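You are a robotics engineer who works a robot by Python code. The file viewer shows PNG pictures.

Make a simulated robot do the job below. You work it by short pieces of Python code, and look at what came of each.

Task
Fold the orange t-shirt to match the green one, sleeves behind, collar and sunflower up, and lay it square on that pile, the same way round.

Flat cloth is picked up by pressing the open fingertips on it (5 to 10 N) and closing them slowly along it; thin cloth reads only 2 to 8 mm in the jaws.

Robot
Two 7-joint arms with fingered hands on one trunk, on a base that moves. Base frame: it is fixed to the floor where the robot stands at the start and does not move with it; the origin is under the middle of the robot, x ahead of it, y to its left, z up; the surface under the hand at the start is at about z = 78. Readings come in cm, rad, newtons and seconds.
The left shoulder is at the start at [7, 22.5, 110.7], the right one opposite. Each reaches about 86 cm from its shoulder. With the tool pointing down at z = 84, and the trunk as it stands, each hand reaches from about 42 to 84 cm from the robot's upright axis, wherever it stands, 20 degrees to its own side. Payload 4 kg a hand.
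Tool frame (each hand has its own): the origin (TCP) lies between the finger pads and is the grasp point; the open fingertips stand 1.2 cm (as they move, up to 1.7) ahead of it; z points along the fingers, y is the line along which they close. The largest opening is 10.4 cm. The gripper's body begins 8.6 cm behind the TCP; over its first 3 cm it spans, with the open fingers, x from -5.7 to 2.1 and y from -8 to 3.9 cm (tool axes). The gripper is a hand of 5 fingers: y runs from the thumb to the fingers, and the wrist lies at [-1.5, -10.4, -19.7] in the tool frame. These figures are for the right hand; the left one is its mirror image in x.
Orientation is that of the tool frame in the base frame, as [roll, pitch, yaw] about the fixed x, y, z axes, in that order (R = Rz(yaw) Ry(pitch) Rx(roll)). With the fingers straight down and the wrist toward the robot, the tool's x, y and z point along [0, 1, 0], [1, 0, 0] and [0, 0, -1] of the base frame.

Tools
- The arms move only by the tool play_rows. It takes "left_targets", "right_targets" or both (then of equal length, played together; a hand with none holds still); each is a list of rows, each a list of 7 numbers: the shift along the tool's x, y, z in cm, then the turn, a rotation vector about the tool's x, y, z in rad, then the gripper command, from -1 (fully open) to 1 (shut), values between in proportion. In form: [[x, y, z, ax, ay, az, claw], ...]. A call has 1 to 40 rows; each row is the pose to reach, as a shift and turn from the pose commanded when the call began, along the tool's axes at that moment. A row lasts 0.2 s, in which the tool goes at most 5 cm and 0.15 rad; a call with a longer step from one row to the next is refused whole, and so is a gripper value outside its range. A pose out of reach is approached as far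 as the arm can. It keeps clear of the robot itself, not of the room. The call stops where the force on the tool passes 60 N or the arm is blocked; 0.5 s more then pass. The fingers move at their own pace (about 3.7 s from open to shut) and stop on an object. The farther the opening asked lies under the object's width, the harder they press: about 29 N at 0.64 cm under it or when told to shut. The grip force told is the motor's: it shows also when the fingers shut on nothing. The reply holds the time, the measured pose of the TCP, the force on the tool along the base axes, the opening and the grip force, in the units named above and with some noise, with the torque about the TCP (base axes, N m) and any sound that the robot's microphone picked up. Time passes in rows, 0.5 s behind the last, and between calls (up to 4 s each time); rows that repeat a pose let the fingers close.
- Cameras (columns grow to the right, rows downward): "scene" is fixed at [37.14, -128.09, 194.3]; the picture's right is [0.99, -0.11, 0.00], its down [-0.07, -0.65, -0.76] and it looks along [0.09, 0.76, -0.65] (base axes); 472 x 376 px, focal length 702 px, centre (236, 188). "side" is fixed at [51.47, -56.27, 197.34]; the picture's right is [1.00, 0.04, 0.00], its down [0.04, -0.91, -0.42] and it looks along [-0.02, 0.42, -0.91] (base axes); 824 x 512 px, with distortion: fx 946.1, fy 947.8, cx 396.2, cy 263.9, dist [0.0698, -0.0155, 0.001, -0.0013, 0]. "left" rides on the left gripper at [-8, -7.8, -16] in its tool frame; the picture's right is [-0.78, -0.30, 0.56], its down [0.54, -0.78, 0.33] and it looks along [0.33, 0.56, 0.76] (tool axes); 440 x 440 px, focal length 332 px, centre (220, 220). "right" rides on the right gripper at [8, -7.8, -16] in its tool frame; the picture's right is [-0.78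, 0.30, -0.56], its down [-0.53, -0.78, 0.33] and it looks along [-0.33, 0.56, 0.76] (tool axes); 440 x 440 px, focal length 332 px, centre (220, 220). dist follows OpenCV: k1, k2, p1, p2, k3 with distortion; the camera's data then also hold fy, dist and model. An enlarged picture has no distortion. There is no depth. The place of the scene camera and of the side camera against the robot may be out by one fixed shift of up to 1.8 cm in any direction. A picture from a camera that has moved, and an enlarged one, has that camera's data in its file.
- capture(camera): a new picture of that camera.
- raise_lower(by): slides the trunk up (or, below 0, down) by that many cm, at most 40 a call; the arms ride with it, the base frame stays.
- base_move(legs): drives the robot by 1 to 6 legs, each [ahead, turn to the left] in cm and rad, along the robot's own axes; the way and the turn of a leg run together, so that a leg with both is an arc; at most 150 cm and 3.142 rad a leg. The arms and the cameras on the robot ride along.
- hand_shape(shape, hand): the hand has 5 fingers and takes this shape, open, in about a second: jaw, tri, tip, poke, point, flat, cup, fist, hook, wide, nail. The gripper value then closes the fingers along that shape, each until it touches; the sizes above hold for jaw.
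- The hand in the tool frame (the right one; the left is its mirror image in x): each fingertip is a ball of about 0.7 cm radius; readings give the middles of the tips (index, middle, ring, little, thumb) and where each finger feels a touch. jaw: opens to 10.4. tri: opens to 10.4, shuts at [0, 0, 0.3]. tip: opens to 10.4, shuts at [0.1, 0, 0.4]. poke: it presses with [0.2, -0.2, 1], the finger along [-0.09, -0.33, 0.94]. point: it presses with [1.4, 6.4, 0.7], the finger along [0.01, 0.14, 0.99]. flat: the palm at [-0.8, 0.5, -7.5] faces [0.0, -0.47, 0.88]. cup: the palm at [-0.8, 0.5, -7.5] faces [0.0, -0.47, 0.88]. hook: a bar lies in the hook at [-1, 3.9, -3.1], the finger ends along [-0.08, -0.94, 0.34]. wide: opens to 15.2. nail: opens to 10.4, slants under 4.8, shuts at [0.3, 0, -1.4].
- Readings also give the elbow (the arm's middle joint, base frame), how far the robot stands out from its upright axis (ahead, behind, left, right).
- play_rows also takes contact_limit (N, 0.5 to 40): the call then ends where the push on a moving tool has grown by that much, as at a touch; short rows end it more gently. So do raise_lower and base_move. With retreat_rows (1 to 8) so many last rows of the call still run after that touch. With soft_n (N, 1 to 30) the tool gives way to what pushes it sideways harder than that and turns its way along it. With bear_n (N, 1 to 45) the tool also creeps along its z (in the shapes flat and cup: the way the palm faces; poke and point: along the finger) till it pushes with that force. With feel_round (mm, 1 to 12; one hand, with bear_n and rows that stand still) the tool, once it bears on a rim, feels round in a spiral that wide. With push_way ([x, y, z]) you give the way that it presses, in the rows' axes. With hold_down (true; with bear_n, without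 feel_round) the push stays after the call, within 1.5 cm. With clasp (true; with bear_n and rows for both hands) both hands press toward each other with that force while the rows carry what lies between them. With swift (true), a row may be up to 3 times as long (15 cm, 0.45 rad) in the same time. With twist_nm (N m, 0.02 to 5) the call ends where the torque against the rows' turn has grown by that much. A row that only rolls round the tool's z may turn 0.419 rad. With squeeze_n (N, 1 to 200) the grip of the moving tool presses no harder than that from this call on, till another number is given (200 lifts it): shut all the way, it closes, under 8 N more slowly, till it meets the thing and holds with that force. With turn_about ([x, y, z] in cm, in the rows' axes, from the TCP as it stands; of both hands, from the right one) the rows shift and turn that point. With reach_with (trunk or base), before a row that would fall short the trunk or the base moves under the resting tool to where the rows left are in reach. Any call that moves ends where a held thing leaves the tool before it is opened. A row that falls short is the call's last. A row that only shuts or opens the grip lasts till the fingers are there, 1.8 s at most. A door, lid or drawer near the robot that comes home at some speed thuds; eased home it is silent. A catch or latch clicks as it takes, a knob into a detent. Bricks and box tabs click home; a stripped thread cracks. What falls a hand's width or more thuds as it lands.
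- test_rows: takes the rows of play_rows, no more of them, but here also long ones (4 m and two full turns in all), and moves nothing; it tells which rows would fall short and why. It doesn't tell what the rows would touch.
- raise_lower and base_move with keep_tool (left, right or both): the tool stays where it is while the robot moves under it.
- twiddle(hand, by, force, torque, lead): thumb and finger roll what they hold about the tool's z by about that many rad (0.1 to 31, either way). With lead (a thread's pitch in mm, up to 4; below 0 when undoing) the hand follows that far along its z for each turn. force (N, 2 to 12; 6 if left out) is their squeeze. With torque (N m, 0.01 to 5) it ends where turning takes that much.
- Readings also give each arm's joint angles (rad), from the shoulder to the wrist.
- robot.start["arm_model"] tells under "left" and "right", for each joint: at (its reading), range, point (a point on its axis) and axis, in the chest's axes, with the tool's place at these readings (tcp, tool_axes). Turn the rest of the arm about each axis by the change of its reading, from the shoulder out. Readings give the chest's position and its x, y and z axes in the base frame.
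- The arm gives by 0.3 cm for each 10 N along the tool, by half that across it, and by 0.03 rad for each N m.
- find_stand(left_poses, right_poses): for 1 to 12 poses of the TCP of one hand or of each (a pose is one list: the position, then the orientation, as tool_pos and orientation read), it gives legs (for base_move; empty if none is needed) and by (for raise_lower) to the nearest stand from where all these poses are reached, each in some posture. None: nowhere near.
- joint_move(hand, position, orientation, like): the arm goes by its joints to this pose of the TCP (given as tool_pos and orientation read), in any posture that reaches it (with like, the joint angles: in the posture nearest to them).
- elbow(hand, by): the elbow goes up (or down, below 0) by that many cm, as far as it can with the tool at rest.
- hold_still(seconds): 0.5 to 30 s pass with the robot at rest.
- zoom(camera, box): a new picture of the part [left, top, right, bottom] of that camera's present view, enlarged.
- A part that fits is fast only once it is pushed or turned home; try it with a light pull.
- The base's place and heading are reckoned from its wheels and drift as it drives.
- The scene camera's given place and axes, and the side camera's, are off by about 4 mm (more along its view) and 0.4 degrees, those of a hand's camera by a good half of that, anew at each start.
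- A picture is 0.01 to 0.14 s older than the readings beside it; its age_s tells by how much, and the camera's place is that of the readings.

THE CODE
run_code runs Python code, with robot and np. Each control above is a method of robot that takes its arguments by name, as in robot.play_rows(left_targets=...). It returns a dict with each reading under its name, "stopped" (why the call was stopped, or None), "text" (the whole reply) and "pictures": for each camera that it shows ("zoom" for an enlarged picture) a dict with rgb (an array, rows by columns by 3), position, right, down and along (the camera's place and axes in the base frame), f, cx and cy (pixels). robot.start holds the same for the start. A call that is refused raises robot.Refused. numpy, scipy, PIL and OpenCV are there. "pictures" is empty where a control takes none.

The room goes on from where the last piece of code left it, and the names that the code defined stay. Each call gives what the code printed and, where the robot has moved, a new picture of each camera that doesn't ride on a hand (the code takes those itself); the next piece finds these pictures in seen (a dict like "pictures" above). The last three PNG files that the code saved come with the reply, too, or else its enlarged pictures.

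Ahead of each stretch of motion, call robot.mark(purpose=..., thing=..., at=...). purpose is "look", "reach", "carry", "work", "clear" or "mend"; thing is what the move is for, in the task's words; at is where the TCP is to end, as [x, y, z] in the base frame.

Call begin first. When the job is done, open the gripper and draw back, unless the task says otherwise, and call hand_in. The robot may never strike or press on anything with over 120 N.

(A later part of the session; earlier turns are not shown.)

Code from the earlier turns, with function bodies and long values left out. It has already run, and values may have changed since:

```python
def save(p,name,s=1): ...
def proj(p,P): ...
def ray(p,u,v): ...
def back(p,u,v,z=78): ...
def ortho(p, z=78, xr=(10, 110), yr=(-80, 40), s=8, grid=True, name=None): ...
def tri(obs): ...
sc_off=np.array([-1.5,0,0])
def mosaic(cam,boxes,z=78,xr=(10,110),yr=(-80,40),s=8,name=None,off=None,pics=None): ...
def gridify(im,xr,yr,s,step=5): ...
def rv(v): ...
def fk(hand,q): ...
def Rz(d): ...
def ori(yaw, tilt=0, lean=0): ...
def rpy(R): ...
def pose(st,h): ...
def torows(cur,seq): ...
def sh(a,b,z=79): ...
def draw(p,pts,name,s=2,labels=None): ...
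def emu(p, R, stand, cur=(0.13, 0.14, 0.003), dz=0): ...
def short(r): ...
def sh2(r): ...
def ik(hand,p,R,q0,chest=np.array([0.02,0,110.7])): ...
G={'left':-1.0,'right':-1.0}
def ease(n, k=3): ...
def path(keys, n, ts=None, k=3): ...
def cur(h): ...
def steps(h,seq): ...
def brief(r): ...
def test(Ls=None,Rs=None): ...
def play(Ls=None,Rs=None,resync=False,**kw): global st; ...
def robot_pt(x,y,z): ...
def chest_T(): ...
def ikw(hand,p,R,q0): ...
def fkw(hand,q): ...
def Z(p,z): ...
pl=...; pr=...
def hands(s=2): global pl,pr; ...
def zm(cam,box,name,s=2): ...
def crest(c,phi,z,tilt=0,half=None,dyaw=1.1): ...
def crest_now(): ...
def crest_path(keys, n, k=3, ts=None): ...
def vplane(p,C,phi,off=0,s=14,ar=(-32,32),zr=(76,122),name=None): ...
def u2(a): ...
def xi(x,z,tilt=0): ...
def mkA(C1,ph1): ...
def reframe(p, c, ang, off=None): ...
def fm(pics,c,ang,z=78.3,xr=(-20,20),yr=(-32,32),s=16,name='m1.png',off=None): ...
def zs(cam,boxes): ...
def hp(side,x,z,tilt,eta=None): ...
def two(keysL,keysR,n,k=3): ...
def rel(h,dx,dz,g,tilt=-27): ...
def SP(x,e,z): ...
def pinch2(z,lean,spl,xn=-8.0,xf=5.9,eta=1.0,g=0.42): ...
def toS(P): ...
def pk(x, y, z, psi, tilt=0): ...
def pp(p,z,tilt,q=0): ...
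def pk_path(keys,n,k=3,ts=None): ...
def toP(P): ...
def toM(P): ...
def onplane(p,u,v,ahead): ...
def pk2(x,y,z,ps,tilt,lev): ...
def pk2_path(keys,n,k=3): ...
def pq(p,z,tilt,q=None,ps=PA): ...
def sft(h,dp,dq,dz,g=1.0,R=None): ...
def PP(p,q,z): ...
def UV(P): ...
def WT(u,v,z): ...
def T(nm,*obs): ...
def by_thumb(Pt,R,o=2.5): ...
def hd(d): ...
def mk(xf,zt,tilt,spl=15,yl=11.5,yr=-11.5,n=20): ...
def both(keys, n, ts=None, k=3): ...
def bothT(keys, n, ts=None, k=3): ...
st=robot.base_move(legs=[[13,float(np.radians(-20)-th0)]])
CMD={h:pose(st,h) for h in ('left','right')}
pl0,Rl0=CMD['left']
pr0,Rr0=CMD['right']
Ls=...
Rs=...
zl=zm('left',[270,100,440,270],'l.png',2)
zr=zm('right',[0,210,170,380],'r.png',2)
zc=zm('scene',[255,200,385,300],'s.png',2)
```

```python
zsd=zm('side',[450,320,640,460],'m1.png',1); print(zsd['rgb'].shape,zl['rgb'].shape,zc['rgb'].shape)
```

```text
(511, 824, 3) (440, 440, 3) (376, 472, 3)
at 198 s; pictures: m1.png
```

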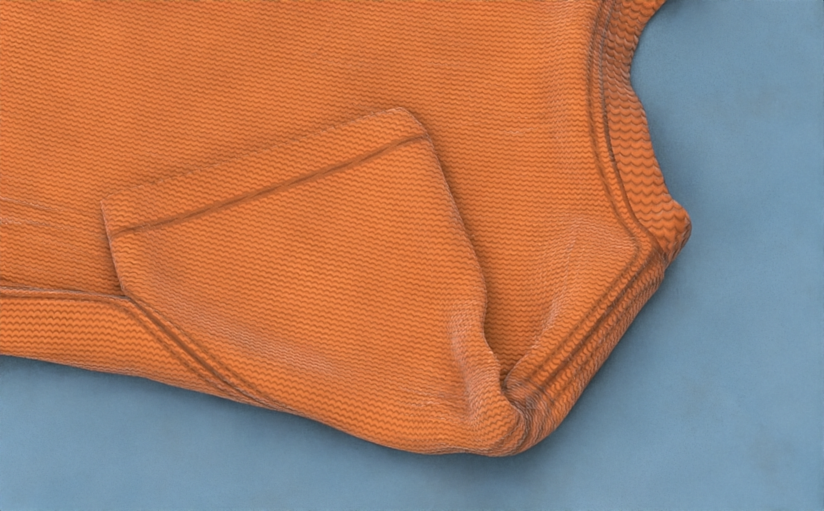

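```python
def T2(name,obs):
    X,r=tri(obs); print(name,X,r,UV(X)); return X
T2('stitch at top edge',[(zsd,428,134),(zl,344/2,628/2)])
T2('tip',[(zsd,403,108),(zl,386/2,687/2)])
T2('collar seam R',[(zsd,638,250),(zl,55/2,465/2)])
T2('notch',[(zsd,500,380),(zl,280/2,287/2)])
T2('bump',[(zsd,484,300),(zl,288/2,410/2)])
T2('stitch top (scene)',[(zsd,428,134),(zc,512/2,293/2,sc_off)])
T2('stitch low (scene)',[(zsd,111,236),(zc,190/2,417/2,sc_off)])
T2('armpit (scene)',[(zsd,126,297),(zc,212/2,463/2,sc_off)])
T2('collar seam (scene)',[(zsd,638,250),(zc,775/2,347/2,sc_off)])
T2('hem corner R',[(zr,160/2,562/2),(seen['scene'],156.5,271,sc_off)])
for nm,p,u,v,z in (('hemR',zr,80,281,78.6),('hemR inner',zr,80,187,79.3),('edge',zr,439,222,78.6),('hemL',pr,17,14,78.4)):
    print(nm,UV(back(p,u,v,z)))
```

```text
stitch at top edge [ 69.53 -14.53  79.88] [0.11 0.11] [70.3 10.1]
tip [ 68.71 -13.43  79.47] [0.13 0.13] [69.2 10.9]
collar seam R [ 76.75 -18.61  80.14] [0.11 0.11] [78.5  8.8]
notch [ 72.08 -23.21  79.46] [0.1 0.1] [75.7  2.8]
bump [ 71.66 -20.23  79.  ] [0.07 0.07] [74.3  5.5]
stitch top (scene) [ 69.69 -14.09  78.84] [0.11 0.11] [70.3 10.6]
stitch low (scene) [ 58.41 -18.45  78.9 ] [0.04 0.04] [61.2  2.6]
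armpit (scene) [ 58.85 -20.7   79.12] [0.16 0.16] [62.4  0.7]
collar seam (scene) [ 76.93 -18.51  79.98] [0.04 0.04] [78.6  8.9]
hem corner R [ 29.99 -19.26  78.11] [0.02 0.02] [34.8 -7.8]
hemR [34.7 -7.9]
hemR inner [34.3 -5.3]
edge [46.6 -5.7]
hemL [29.5 23.5]
at 198 s; pictures: none, as the robot has not moved
```

```python
SO=np.array([32.0,9.6]); SA=7.0   # shirt frame in table coordinates
def SH(a,b,z):
    c,s_=np.cos(np.radians(SA)),np.sin(np.radians(SA))
    return WT(SO[0]+a*c-b*s_,SO[1]+a*s_+b*c,z)
def toS(P):
    d=(Rz(20)@np.array([P[0],P[1],0.]))[:2]-SO; c,s_=np.cos(np.radians(SA)),np.sin(np.radians(SA))
    return np.round([d[0]*c+d[1]*s_,-d[0]*s_+d[1]*c],1)
YS=-20+SA
for nm,u,v in (('tip',69.2,10.9),('lowcuff',60.5,3.5),('hemR',34.7,-7.9),('hemL',29.6,24),('Ltip',57,32),('Llow',53.8,25)): print(nm,toS(WT(u,v,0)))
qLn=np.array(st['left_joint angles']); qRn=np.array(st['right_joint angles']); print(qLn,qRn)
poses=[('right','A',WT(68.6,6.1,79.5),ori(-20+75)),('right','A90',WT(68.6,6.1,79.5),ori(-20+95)),('right','Aend',WT(67,19,81),ori(-20+75)),
('left','B',WT(71,18.5,79.5),ori(-20-70,15)),('right','C',SH(2,-16,79.3),ori(YS+90)),('right','Cend',SH(2,-4,81),ori(YS+90,-25)),
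('left','D',WT(56.5,29,79.3),ori(YS-70)),('left','Dend',SH(36,-5,81),ori(YS-80,-15)),('right','E',WT(32.5,23,79.3),ori(YS+90)),('right','Eend',SH(2,4,81),ori(YS+90,25)),
('left','E2',WT(32.5,23,79.3),ori(YS-90)),('left','E2end',SH(2,4,81),ori(YS-90,-25)),('right','D2',WT(56.5,29,79.3),ori(YS+60)),('right','D2end',SH(36,-5,81),ori(YS+80,20))]
for us,zc_ in ((-5,114.7),(0,114.7),(3,114.7),(0,108)):
    print('stand',us,zc_)
    c=WT(us,12.6,zc_); A=Rz(-20)
    for h,nm,p,R in poses:
        q,e,m,_=ik(h,A.T@(p-c),A.T@R,qLn if h=='left' else qRn,chest=np.zeros(3))
        print('  ',h,nm,round(e,2),'elbow',round(q[3],2),'margin',round(m.min(),2),'j',int(m.argmin())+1)
```

```text
tip [37.1 -3.2]
lowcuff [27.5 -9.5]
hemR [  0.5 -17.7]
hemL [-0.6 14.6]
Ltip [27.5 19.2]
Llow [23.5 12.6]
[ 1.731  0.412 -1.873  1.168  1.684 -0.682  0.168] [ 0.557  0.775 -0.278  1.995  1.382 -1.548 -0.436]
stand -5 114.7
   right A 2.69 elbow 0.13 margin 0.09 j 4
   right A90 5.54 elbow 0.13 margin 0.09 j 4
   right Aend 3.07 elbow 0.13 margin 0.09 j 4
   left B 3.14 elbow 0.13 margin 0.09 j 4
   right C 0.0 elbow 1.9 margin 0.61 j 4
   right Cend 0.0 elbow 1.96 margin 0.55 j 4
   left D 0.0 elbow 1.29 margin 0.95 j 6
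   left Dend 5.23 elbow 0.13 margin 0.09 j 4
   right E 0.0 elbow 1.79 margin 0.69 j 2
   right Eend 0.0 elbow 1.88 margin 0.64 j 4
   left E2 0.0 elbow 2.13 margin 0.38 j 4
   left E2end 0.0 elbow 1.92 margin 0.6 j 4
   right D2 0.0 elbow 0.72 margin 0.26 j 2
   right D2end 4.45 elbow 0.13 margin 0.09 j 4
stand 0 114.7
   right A 0.0 elbow 0.57 margin 0.53 j 4
   right A90 1.62 elbow 0.13 margin 0.1 j 4
   right Aend 0.01 elbow 0.47 margin 0.32 j 2
   left B 0.01 elbow 0.48 margin 0.44 j 4
   right C 0.0 elbow 2.08 margin 0.44 j 4
   right Cend 0.0 elbow 2.13 margin 0.39 j 4
   left D 0.0 elbow 1.53 margin 0.98 j 4
   left Dend 1.42 elbow 0.14 margin 0.1 j 4
   right E 0.0 elbow 1.94 margin 0.57 j 4
   right Eend 0.0 elbow 2.04 margin 0.47 j 4
   left E2 0.0 elbow 2.29 margin 0.23 j 4
   left E2end 0.0 elbow 2.07 margin 0.44 j 4
   right D2 0.0 elbow 1.07 margin 0.38 j 2
   right D2end 0.57 elbow 0.15 margin 0.11 j 4
stand 3 114.7
   right A 0.0 elbow 0.87 margin 0.68 j 2
   right A90 0.01 elbow 0.46 margin 0.43 j 4
   right Aend 0.0 elbow 0.81 margin 0.46 j 2
   left B 0.0 elbow 0.82 margin 0.66 j 2
   right C 0.0 elbow 2.17 margin 0.34 j 4
   right Cend 0.0 elbow 2.22 margin 0.29 j 4
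   left D 0.0 elbow 1.67 margin 0.85 j 4
   left Dend 0.01 elbow 0.49 margin 0.29 j 2
   right E 0.0 elbow 2.02 margin 0.49 j 4
   right Eend 0.0 elbow 2.13 margin 0.38 j 4
   left E2 0.0 elbow 2.38 margin 0.14 j 4
   left E2end 0.0 elbow 2.15 margin 0.36 j 4
   right D2 0.0 elbow 1.22 margin 0.43 j 2
   right D2end 0.0 elbow 0.65 margin 0.59 j 2
stand 0 108
   right A 0.0 elbow 0.73 margin 0.62 j 2
   right A90 0.62 elbow 0.14 margin 0.11 j 4
   right Aend 0.0 elbow 0.64 margin 0.39 j 2
   left B 0.0 elbow 0.7 margin 0.63 j 2
   right C 0.0 elbow 2.17 margin 0.35 j 4
   right Cend 0.0 elbow 2.19 margin 0.33 j 4
   left D 0.0 elbow 1.62 margin 0.9 j 4
   left Dend 0.7 elbow 0.15 margin 0.11 j 4
   right E 0.0 elbow 2.02 margin 0.49 j 4
   right Eend 0.0 elbow 2.16 margin 0.35 j 4
   left E2 0.01 elbow 2.39 margin 0.12 j 4
   left E2end 0.0 elbow 2.13 margin 0.39 j 4
   right D2 0.0 elbow 1.17 margin 0.41 j 2
   right D2end 0.01 elbow 0.47 margin 0.43 j 4
at 198 s; pictures: none, as the robot has not moved
```

```python
robot.mark(purpose='reach',thing='right sleeve of the orange t-shirt',at=[float(x) for x in SH(35.6,-8.1,81.2)])
st=robot.base_move(legs=[[8.5,0.0]]); CMD={h:pose(st,h) for h in ('left','right')}; brief(st)
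print(st['robot x, y, heading'],UV(st['robot x, y, heading'][:2]+[0]))
RA=ori(YS+82); RB=ori(YS-80)
Rs=path([(*CMD['right'],0.2),(SH(34,-9,86.5),RA,0.3),(SH(35.6,-8.1,81.4),RA,0.3)],13,ts=[0,.72,1])
Ls=path([(*CMD['left'],0.2),(SH(36,6,86.5),RB,0.3),(SH(35.8,5.3,81.4),RB,0.3)],13,ts=[0,.65,1])
if test(Ls,Rs):
    play(Ls,Rs); hands()
    zsd2=zm('side',[450,290,640,460],'m1.png',1)
```

```text
{'stopped': None, 'time_s': 199.4, 'left_tool_pos': [76.94, -6.82, 96.08], 'left_force': [0.1, -1.1, -0.2], 'left_opening': 4.18, 'left_gripper_force': 0.1, 'right_tool_pos': [44.83, -24.92, 93.01], 'right_force': [0.2, -0.3, 0.9], 'right_opening': 4.14, 'right_gripper_force': 0.0}
[7.66, 10.92, -0.349] [ 3.5 12.9]
L steps (np.float64(2.14), 0.103)
R steps (np.float64(3.75), 0.059)
ok
{'stopped': None, 'time_s': 202.5, 'left_tool_pos': [69.54, -4.85, 81.38], 'left_force': [1.3, -1.0, 0.9], 'left_opening': 3.76, 'left_gripper_force': 0.0, 'right_tool_pos': [66.32, -17.87, 81.28], 'right_force': [-0.2, 0.5, 1.5], 'right_opening': 3.65, 'right_gripper_force': 0.0}
wall 4.3
at 202 s; pictures: scene, side, l.png, r.png, m1.png
```

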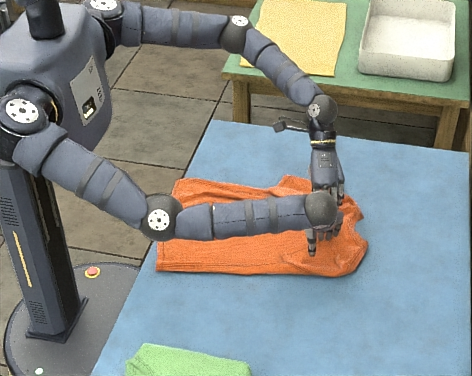

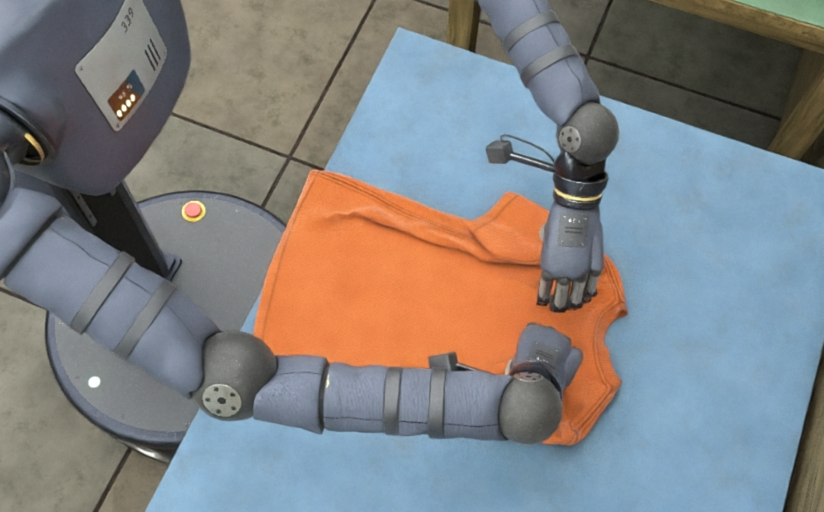

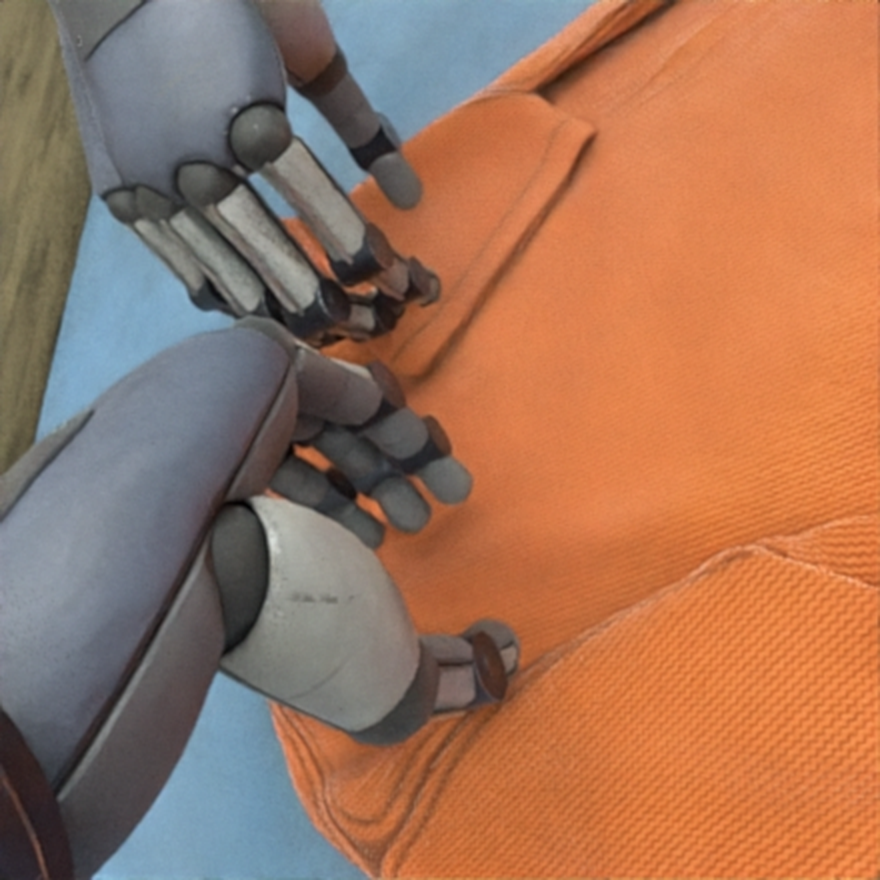

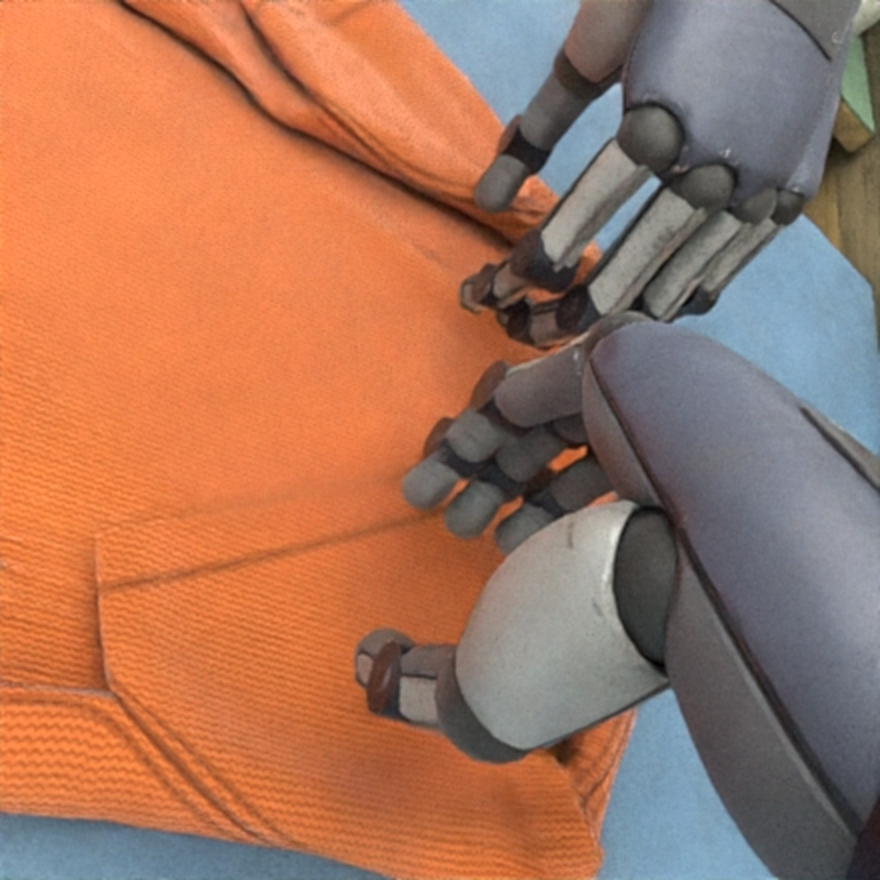

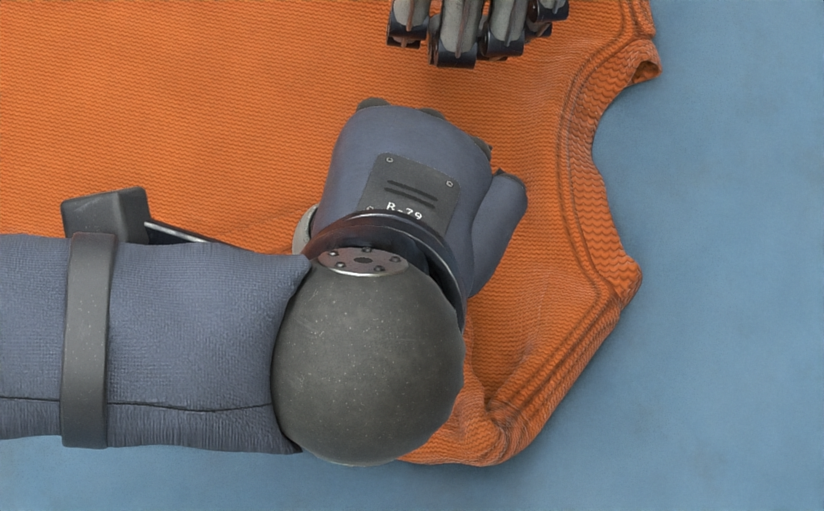

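```python
X=T2('low cuff',[(pl,597/2,130/2),(pr,97/2,533/2)]); print(toS(X))
X=T2('armpit',[(pl,553/2,103/2),(pr,108/2,692/2)]); print(toS(X))
for u,v in ((415,378),(470,310),(540,220)): print(toS(back(pl,u/2,v/2,79.0)))
for h in ('left','right'):
    p,R=pose(st,h); print(h,[ (toS(p+R@np.array(t)).tolist(),round((p+R@np.array(t))[2],2)) for t in st[h+'_fingertips']])
```

```text
low cuff [ 58.14 -17.72  78.87] [0.16 0.16] [60.7  3.2]
[27.7 -9.8]
armpit [ 58.84 -21.37  78.43] [0.16 0.16] [62.6  0. ]
[ 29.2 -13.2]
[37.5 -3.3]
[34.6 -5. ]
[30.9 -7.2]
left [([35.7, 2.7], np.float64(81.01)), ([37.4, 3.0], np.float64(81.01)), ([39.2, 3.2], np.float64(81.38)), ([40.5, 3.2], np.float64(82.51)), ([35.4, 7.9], np.float64(81.08))]
right [([35.4, -5.6], np.float64(80.85)), ([37.1, -5.8], np.float64(80.89)), ([38.8, -6.0], np.float64(81.23)), ([40.4, -6.0], np.float64(82.42)), ([35.4, -10.7], np.float64(80.99))]
at 202 s; pictures: none, as the robot has not moved
```

```python
robot.mark(purpose='reach',thing='right sleeve of the orange t-shirt',at=[float(x) for x in SH(35.9,-10.0,79.5)])
Rs=path([(*CMD['right'],0.3),(SH(35.9,-8.3,80.2),RA,0.3)],3,k=1); Ls=path([(*CMD['left'],0.3),(SH(36.0,4.8,80.1),RB,0.3)],3,k=1)
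Rs+= [Rs[-1]]*8; Ls+=[Ls[-1]]*8
play(Ls,Rs,resync=True,bear_n=5)
print(st['text'][:1500])
```

```text
{'stopped': None, 'time_s': 205.2, 'left_tool_pos': [69.58, -5.41, 79.3], 'left_force': [1.1, -0.9, 4.8], 'left_opening': 3.72, 'left_gripper_force': 0.1, 'right_tool_pos': [66.57, -18.06, 79.52], 'right_force': [-1.0, -1.2, 4.5], 'right_opening': 3.69, 'right_gripper_force': 0.0}
wall 35.1
time_s: 205.2
left_tool_pos: [69.58, -5.41, 79.3]
left_orientation: [3.138, -0.002, -0.051]
left_force: [1.1, -0.9, 4.8]
left_mean force: [0.71, -1.27, 1.74]
left_torque: [0.33, 0.11, -0.16]
left_opening: 3.72
left_gripper_force: 0.1
left_shape: jaw
left_fingertips: [[-0.62, 2.53, 0.37], [1.04, 2.48, 0.37], [2.82, 2.64, 0.0], [4.16, 2.81, -1.13], [-0.05, -2.69, 0.3]]
left_joint angles: [1.34, 0.387, -1.674, 1.025, 1.984, -0.808, -0.871]
left_elbow: [54.1, 29.2, 107.4]
right_tool_pos: [66.57, -18.06, 79.52]
right_orientation: [3.14, 0.0, 2.777]
right_force: [-1.0, -1.2, 4.5]
right_mean force: [-0.73, -0.61, 2.21]
right_torque: [0.06, -0.13, -0.04]
right_opening: 3.69
right_gripper_force: 0.0
right_shape: jaw
right_fingertips: [[0.62, 2.46, 0.43], [-1.05, 2.51, 0.38], [-2.8, 2.57, 0.04], [-4.32, 2.79, -1.16], [-0.03, -2.6, 0.29]]
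right_joint angles: [1.075, 0.112, -0.67, 0.637, 1.253, -1.403, -1.326]
right_elbow: [33.5, -25.1, 100.4]
left joints allow a turn about the tool's z of: [0.524, -0.349]
right joints allow a turn about the tool's z of: [2.967, -0.175]
trunk travel left (down, up): [-64.2, 29.8]
robot x, y, heading: [7.65, 10.92, -0.349]
stands out: [72.0, 27.0, 40.0, 32.0]
chest position: [7.47, 11.0, 114.72]
chest axes: [[0.9389, -0.3442, 0.0011], [0.3442, 0.9389, 0.0], [-0.001, 0.0004, 1.0]]
at 205 s; pictures: scene, side
```

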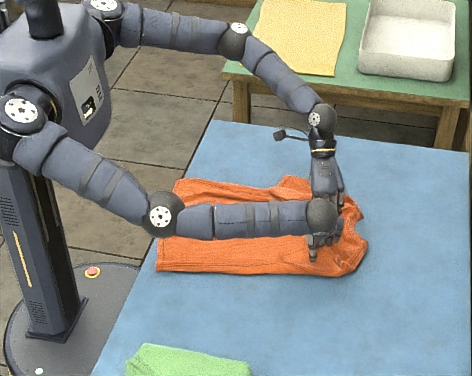

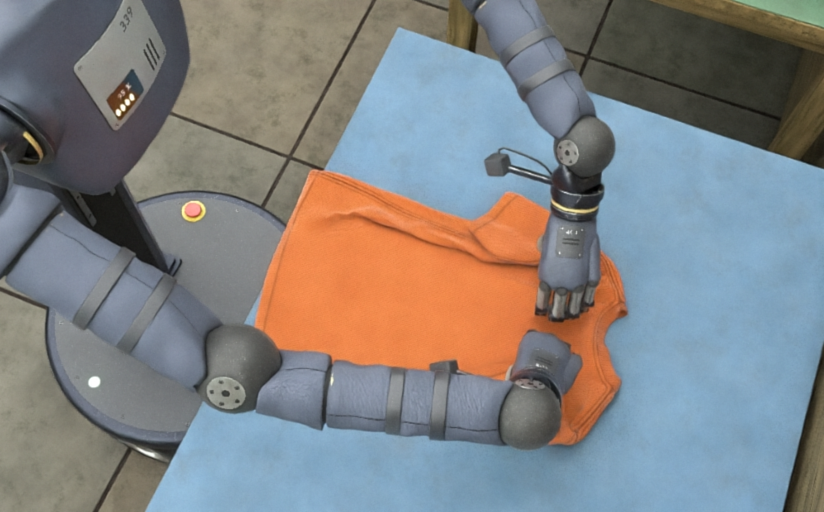

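```python
p0,R0_=CMD['right']; pA0=p0.copy(); yA=R0_[:,1].copy(); yA[2]=0
def closerow(g): return (pA0-yA*(g-0.3)*10.37/4,CMD['right'][1],g)
Rs=[closerow(g) for g in np.linspace(0.3,0.72,7)[1:]]
Ls=[(*CMD['left'],0.3)]*len(Rs)
play(Ls,Rs,bear_n=5)
zl=zm('left',[150,50,300,200],'l.png',2); zr=zm('right',[130,200,300,370],'r.png',2)
```

```text
{'stopped': None, 'time_s': 206.9, 'left_tool_pos': [69.53, -5.46, 79.34], 'left_force': [0.4, -2.1, 4.7], 'left_opening': 3.61, 'left_gripper_force': 0.1, 'right_tool_pos': [66.18, -18.84, 79.45], 'right_force': [2.1, 4.1, 5.6], 'right_opening': 1.25, 'right_gripper_force': 5.6}
wall 39.9
at 208 s; pictures: scene, side, l.png, r.png
```

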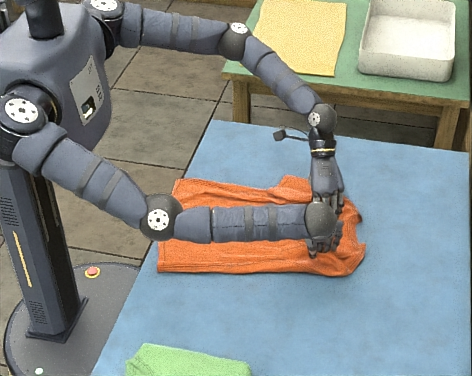

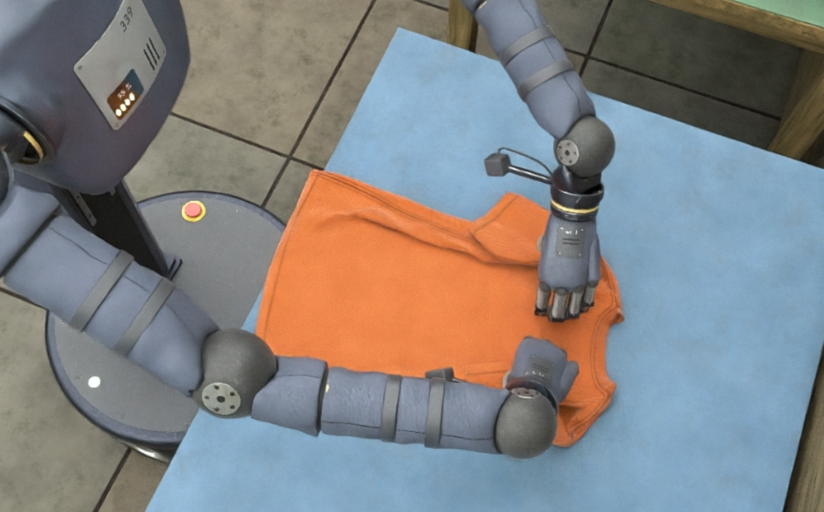

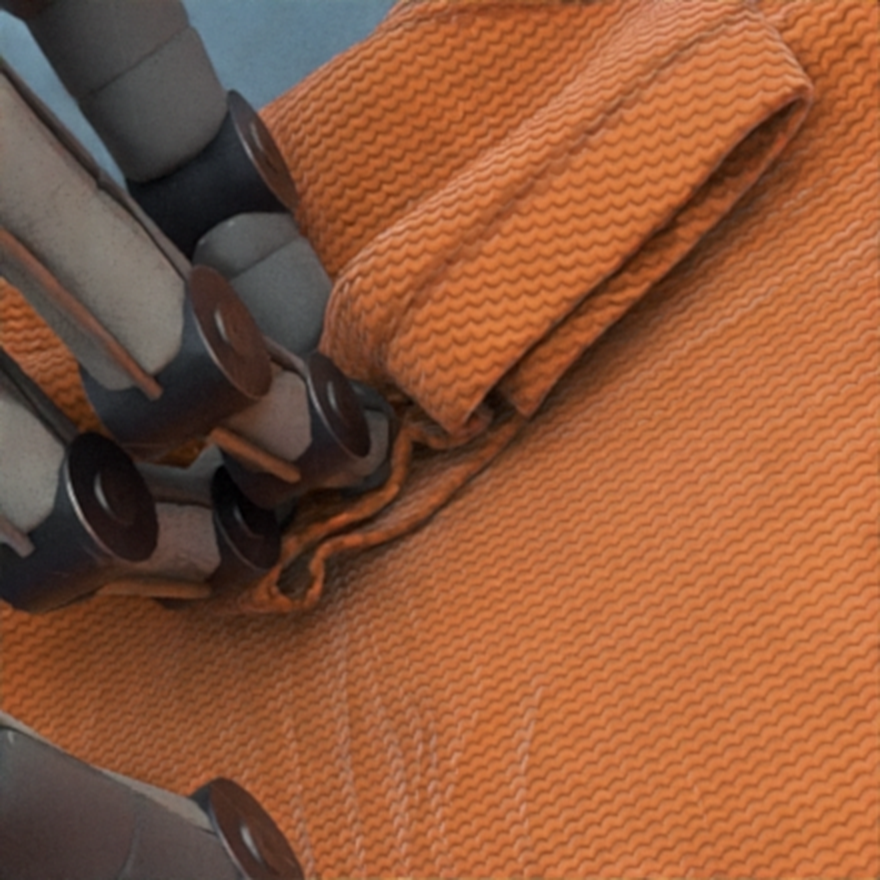

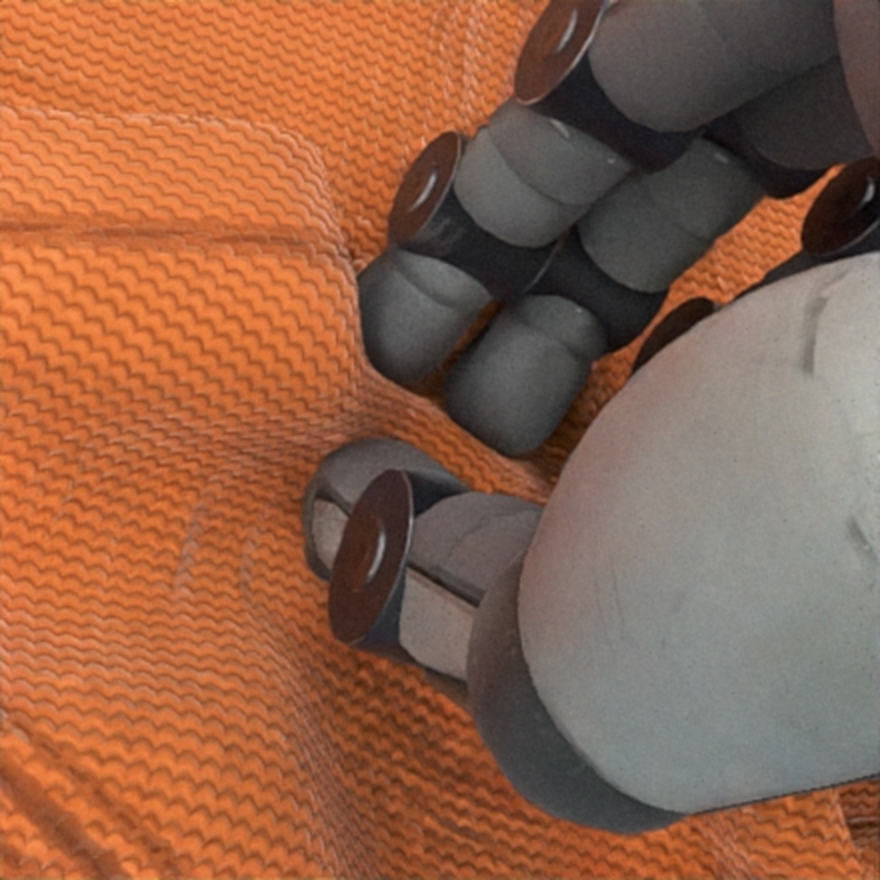

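```python
Rs=[closerow(g) for g in (0.8,0.88,0.95,1.0,1.0,1.0)]
Ls=[(*CMD['left'],0.3)]*len(Rs)
play(Ls,Rs,bear_n=5)
print(st['right_fingertips'])
p0,R0_=CMD['right']
robot.mark(purpose='work',thing='right sleeve of the orange t-shirt',at=[float(x) for x in p0+[0,0,3.5]])
Rs=path([(p0,R0_,1),(p0+yA*1.0+[0,0,3.6],R0_,1)],5,k=1)
play(None,Rs,resync=True)
print(st['right_fingertips'])
zl=zm('left',[130,10,330,210],'l.png',2); zr=zm('right',[80,180,300,400],'r.png',2)
```

```text
{'stopped': None, 'time_s': 209.3, 'left_tool_pos': [69.52, -5.52, 79.24], 'left_force': [0.5, -3.4, 3.4], 'left_opening': 3.19, 'left_gripper_force': 4.4, 'right_tool_pos': [65.9, -19.59, 79.5], 'right_force': [-0.9, 2.6, 7.1], 'right_opening': 0.27, 'right_gripper_force': 28.5}
wall 55.2
[[0.5, 0.73, 0.41], [-1.35, 0.92, 0.31], [-2.7, 0.42, 0.13], [-4.3, 0.62, -1.16], [-0.27, 0.38, -0.19]]
{'stopped': None, 'time_s': 210.9, 'left_tool_pos': [69.55, -5.54, 79.29], 'left_force': [0.2, -2.5, 5.2], 'left_opening': 2.74, 'left_gripper_force': 1.1, 'right_tool_pos': [66.18, -18.86, 82.76], 'right_force': [0.3, 0.4, 0.0], 'right_opening': 0.15, 'right_gripper_force': 28.4}
wall 49.5
[[0.82, 0.74, 0.46], [-1.08, 0.97, 0.47], [-2.64, 0.21, 0.07], [-4.42, 0.37, -1.19], [-0.15, 0.35, -0.26]]
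at 211 s; pictures: scene, side, l.png, r.png
```

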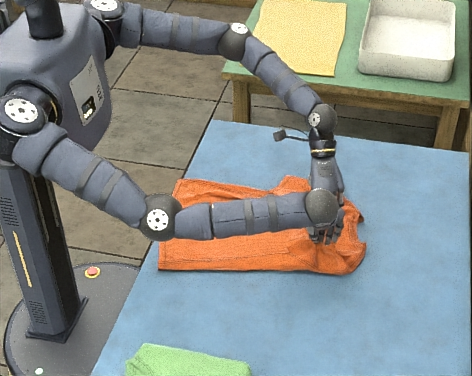

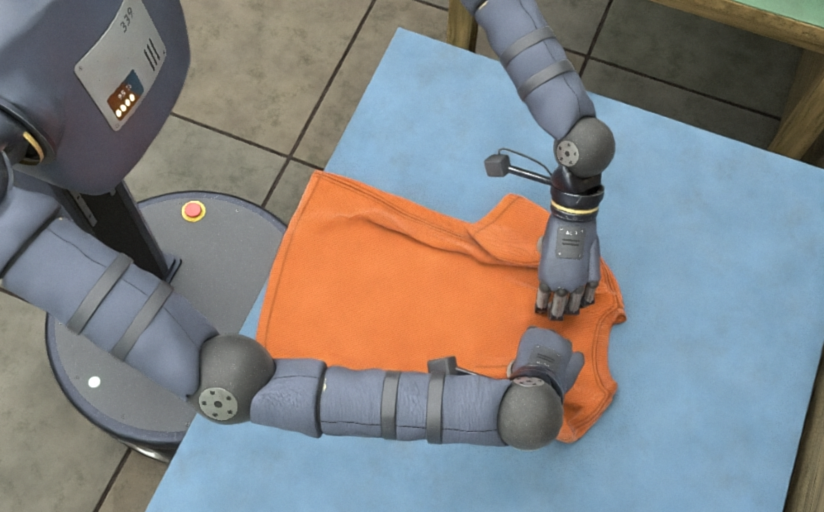

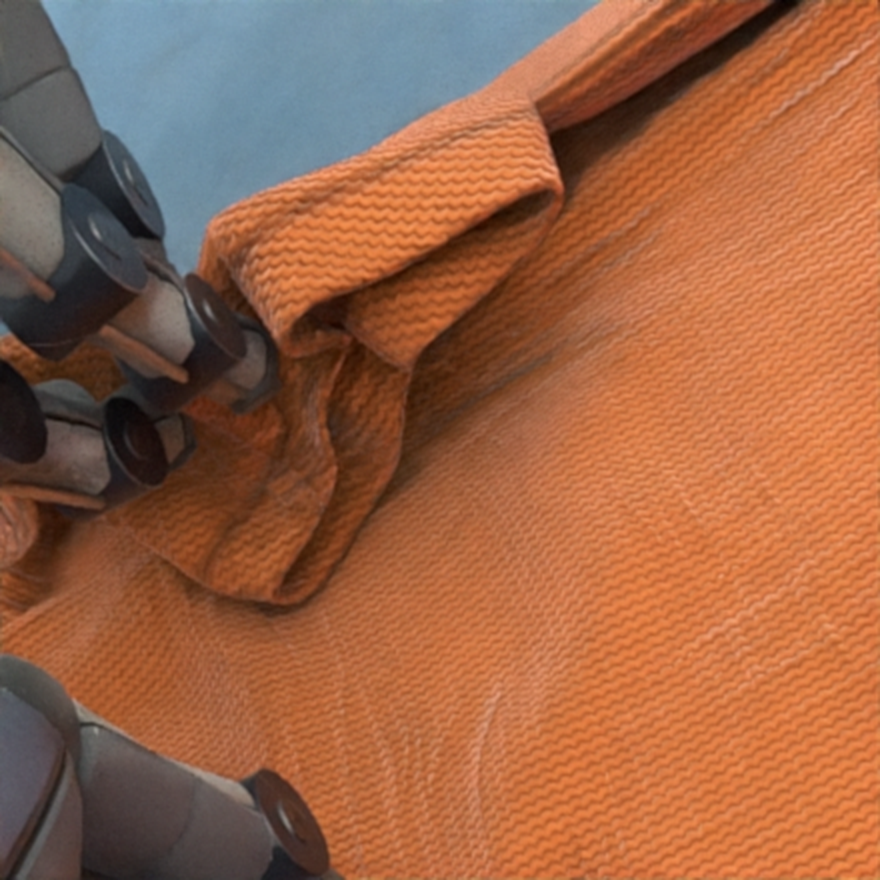

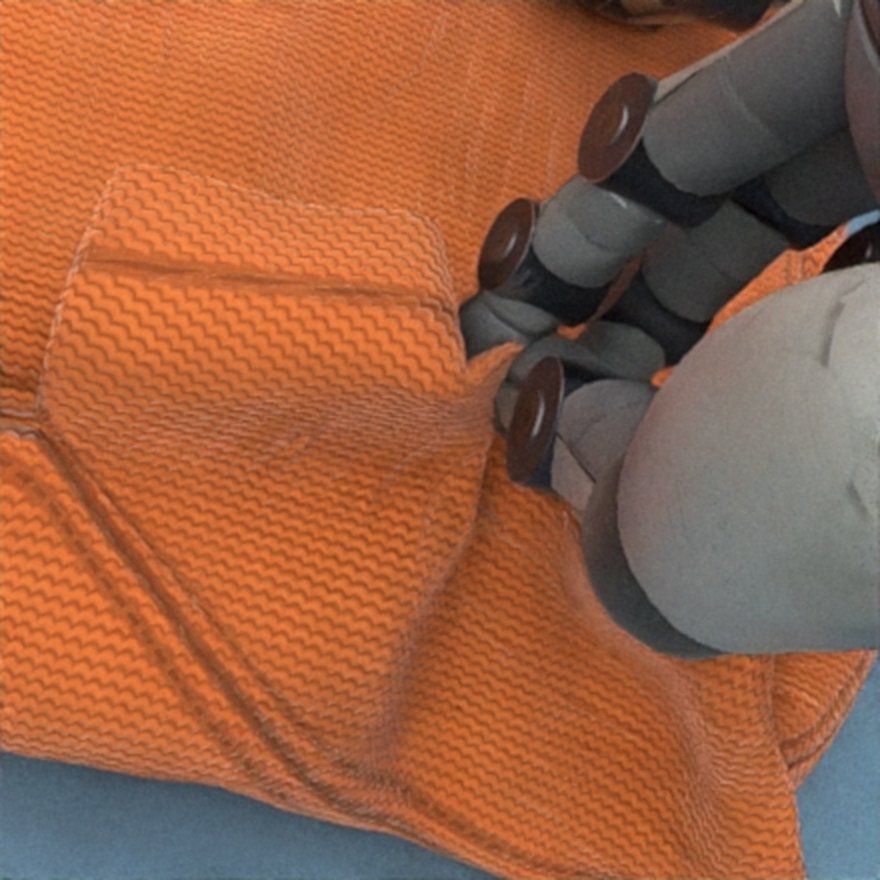

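```python
pl0,Rl0=CMD['left']; pr0,Rr0=CMD['right']
robot.mark(purpose='work',thing='right sleeve of the orange t-shirt',at=[float(x) for x in SH(36,-4.5,85.5)])
Ls=path([(pl0,Rl0,0.3),(pl0+[0,0,3],Rl0,0.3),(SH(34,12,86),Rl0,0.3)],9,ts=[0,.35,1],k=2)
Rs=path([(pr0,Rr0,1),(pr0+[0,0,0.7],Rr0,1),(SH(36,-4.5,85.5),Rr0,1)],9,ts=[0,.35,1],k=2)
if test(Ls,Rs):
    play(Ls,Rs,resync=True)
    print(st['right_fingertips'])
    hands()
    zc=zm('scene',[255,190,385,290],'s.png',2)
```

```text
L steps (np.float64(2.33), 0.0)
R steps (np.float64(1.44), 0.0)
ok
{'stopped': 'stopped in row 4 (left hand): the held thing left the tool; the commanded pose is now the measured one', 'time_s': 212.2, 'left_tool_pos': [69.64, -5.24, 82.06], 'left_force': [0.4, -1.3, -1.9], 'left_opening': 3.57, 'left_gripper_force': 0.1, 'right_tool_pos': [66.28, -18.76, 83.46], 'right_force': [0.1, 0.3, 0.6], 'right_opening': 0.15, 'right_gripper_force': 28.7}
wall 19.2
[[0.82, 0.74, 0.46], [-1.08, 0.97, 0.47], [-2.64, 0.21, 0.07], [-4.42, 0.37, -1.19], [-0.15, 0.35, -0.26]]
at 212 s; pictures: scene, side, l.png, r.png, s.png
```

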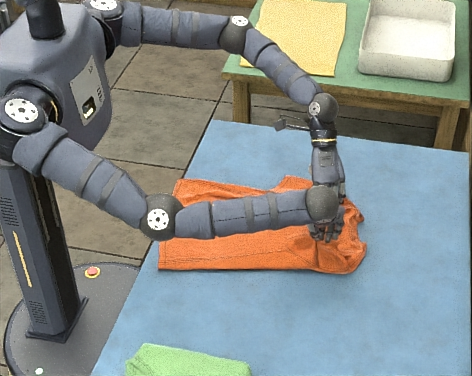

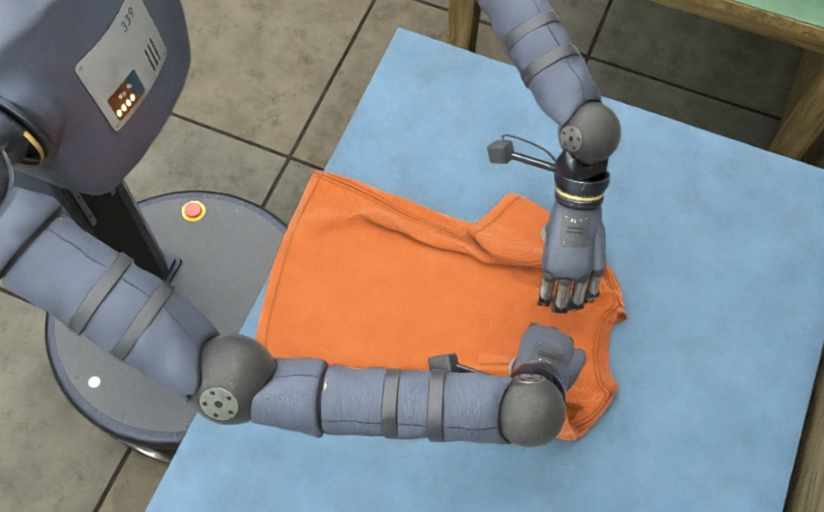

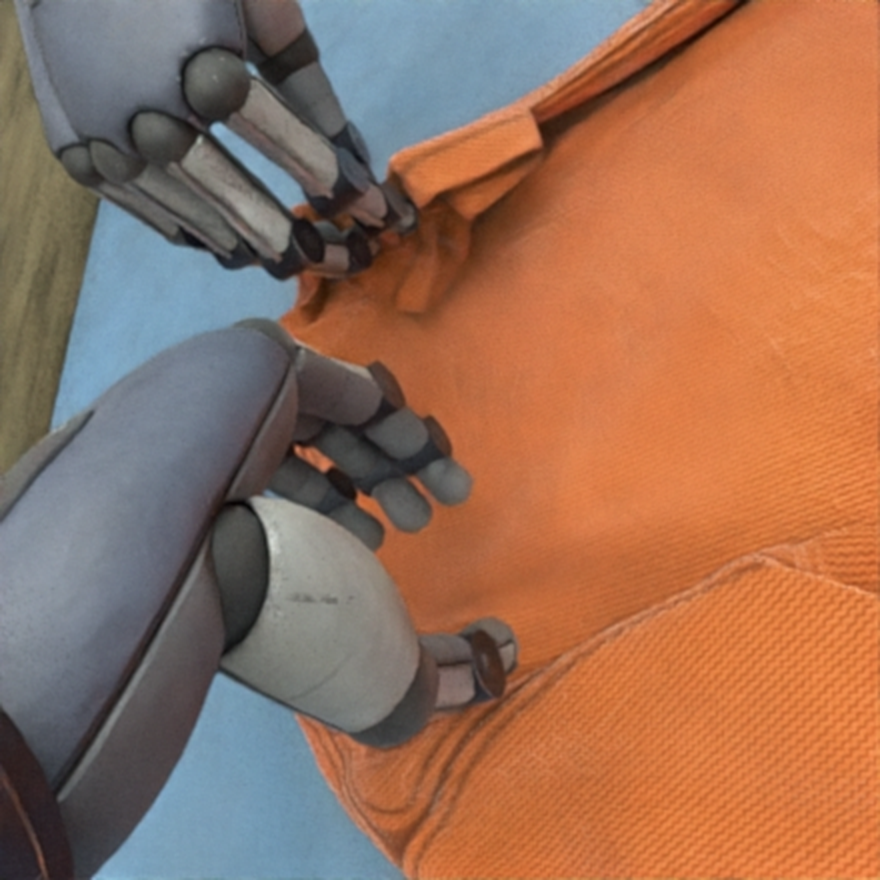

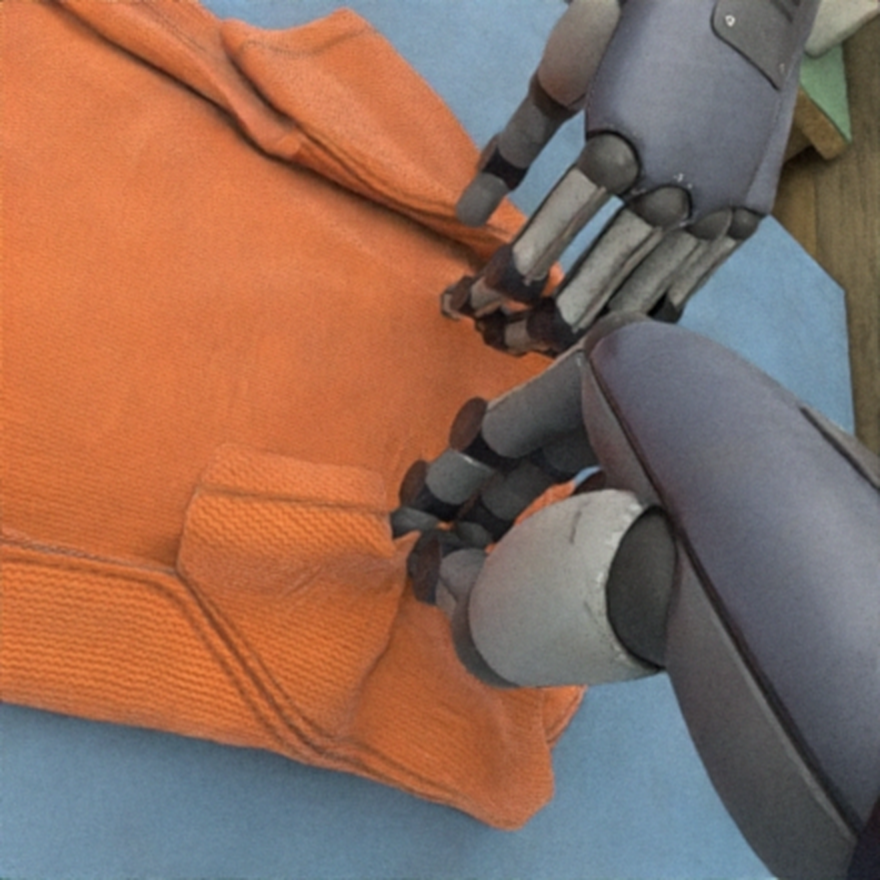

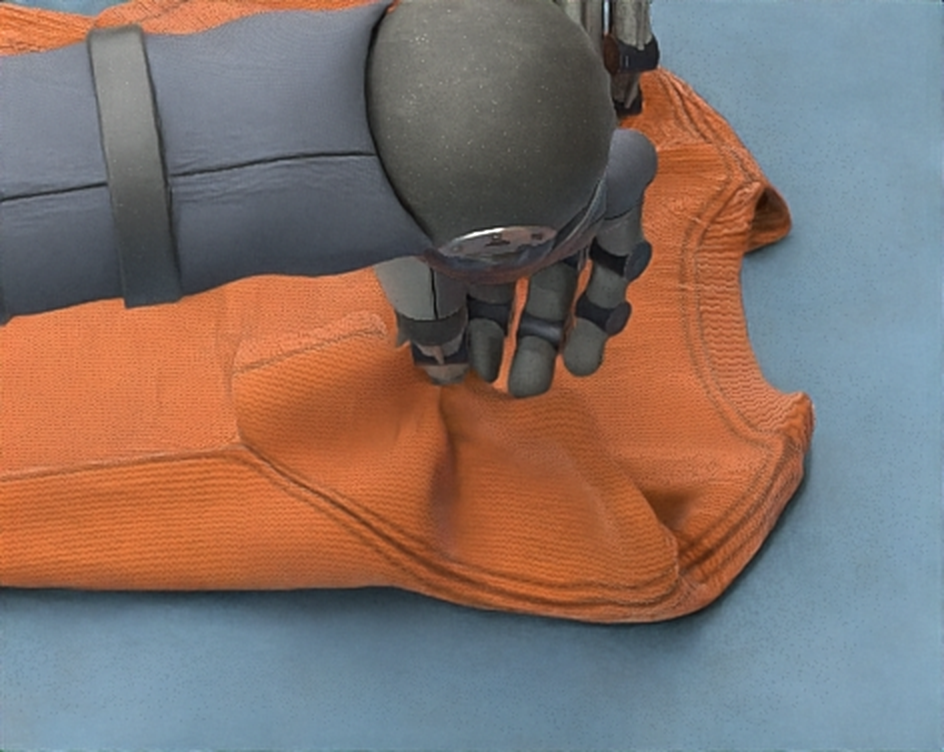

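```python
G['left']=0.3; G['right']=1
pl0,Rl0=CMD['left']; pr0,Rr0=CMD['right']
robot.mark(purpose='work',thing='right sleeve of the orange t-shirt',at=[float(x) for x in SH(35.3,4.3,84)])
Ls=path([(pl0,Rl0,0.3),(SH(33,14,87),Rl0,0.3),(SH(28,22,89),Rl0,0.3)],14,ts=[0,.42,1],k=2)
Rs=path([(pr0,Rr0,1),(SH(35.8,-4.5,85.0),ori(YS+82,6),1),(SH(35.3,4.3,84),ori(YS+82,22),1)],14,ts=[0,.42,1],k=2)
if test(Ls,Rs):
    play(Ls,Rs,resync=True)
    print(st['right_fingertips'])
    hands()
    pics=zs('side',[[180,100,420,340],[380,120,620,360],[180,280,420,512],[400,280,640,512]])
    fm(pics,SH(0,0,0)[:2],YS,z=78.8,xr=(-6,54),yr=(-26,26),s=15,name='m1.png')
```

```text
L steps (np.float64(2.35), 0.0)
R steps (np.float64(1.42), 0.04)
ok
{'stopped': None, 'time_s': 215.6, 'left_tool_pos': [65.59, 13.27, 88.99], 'left_force': [0.4, -1.9, -0.8], 'left_opening': 3.72, 'left_gripper_force': 0.1, 'right_tool_pos': [68.72, -5.67, 84.02], 'right_force': [0.9, 0.1, 1.1], 'right_opening': 0.15, 'right_gripper_force': 28.9}
wall 66.3
[[0.82, 0.74, 0.46], [-1.16, 1.06, 0.53], [-2.64, 0.21, 0.07], [-4.42, 0.37, -1.19], [-0.15, 0.35, -0.26]]
at 216 s; pictures: scene, side, l.png, r.png, m1.png
```

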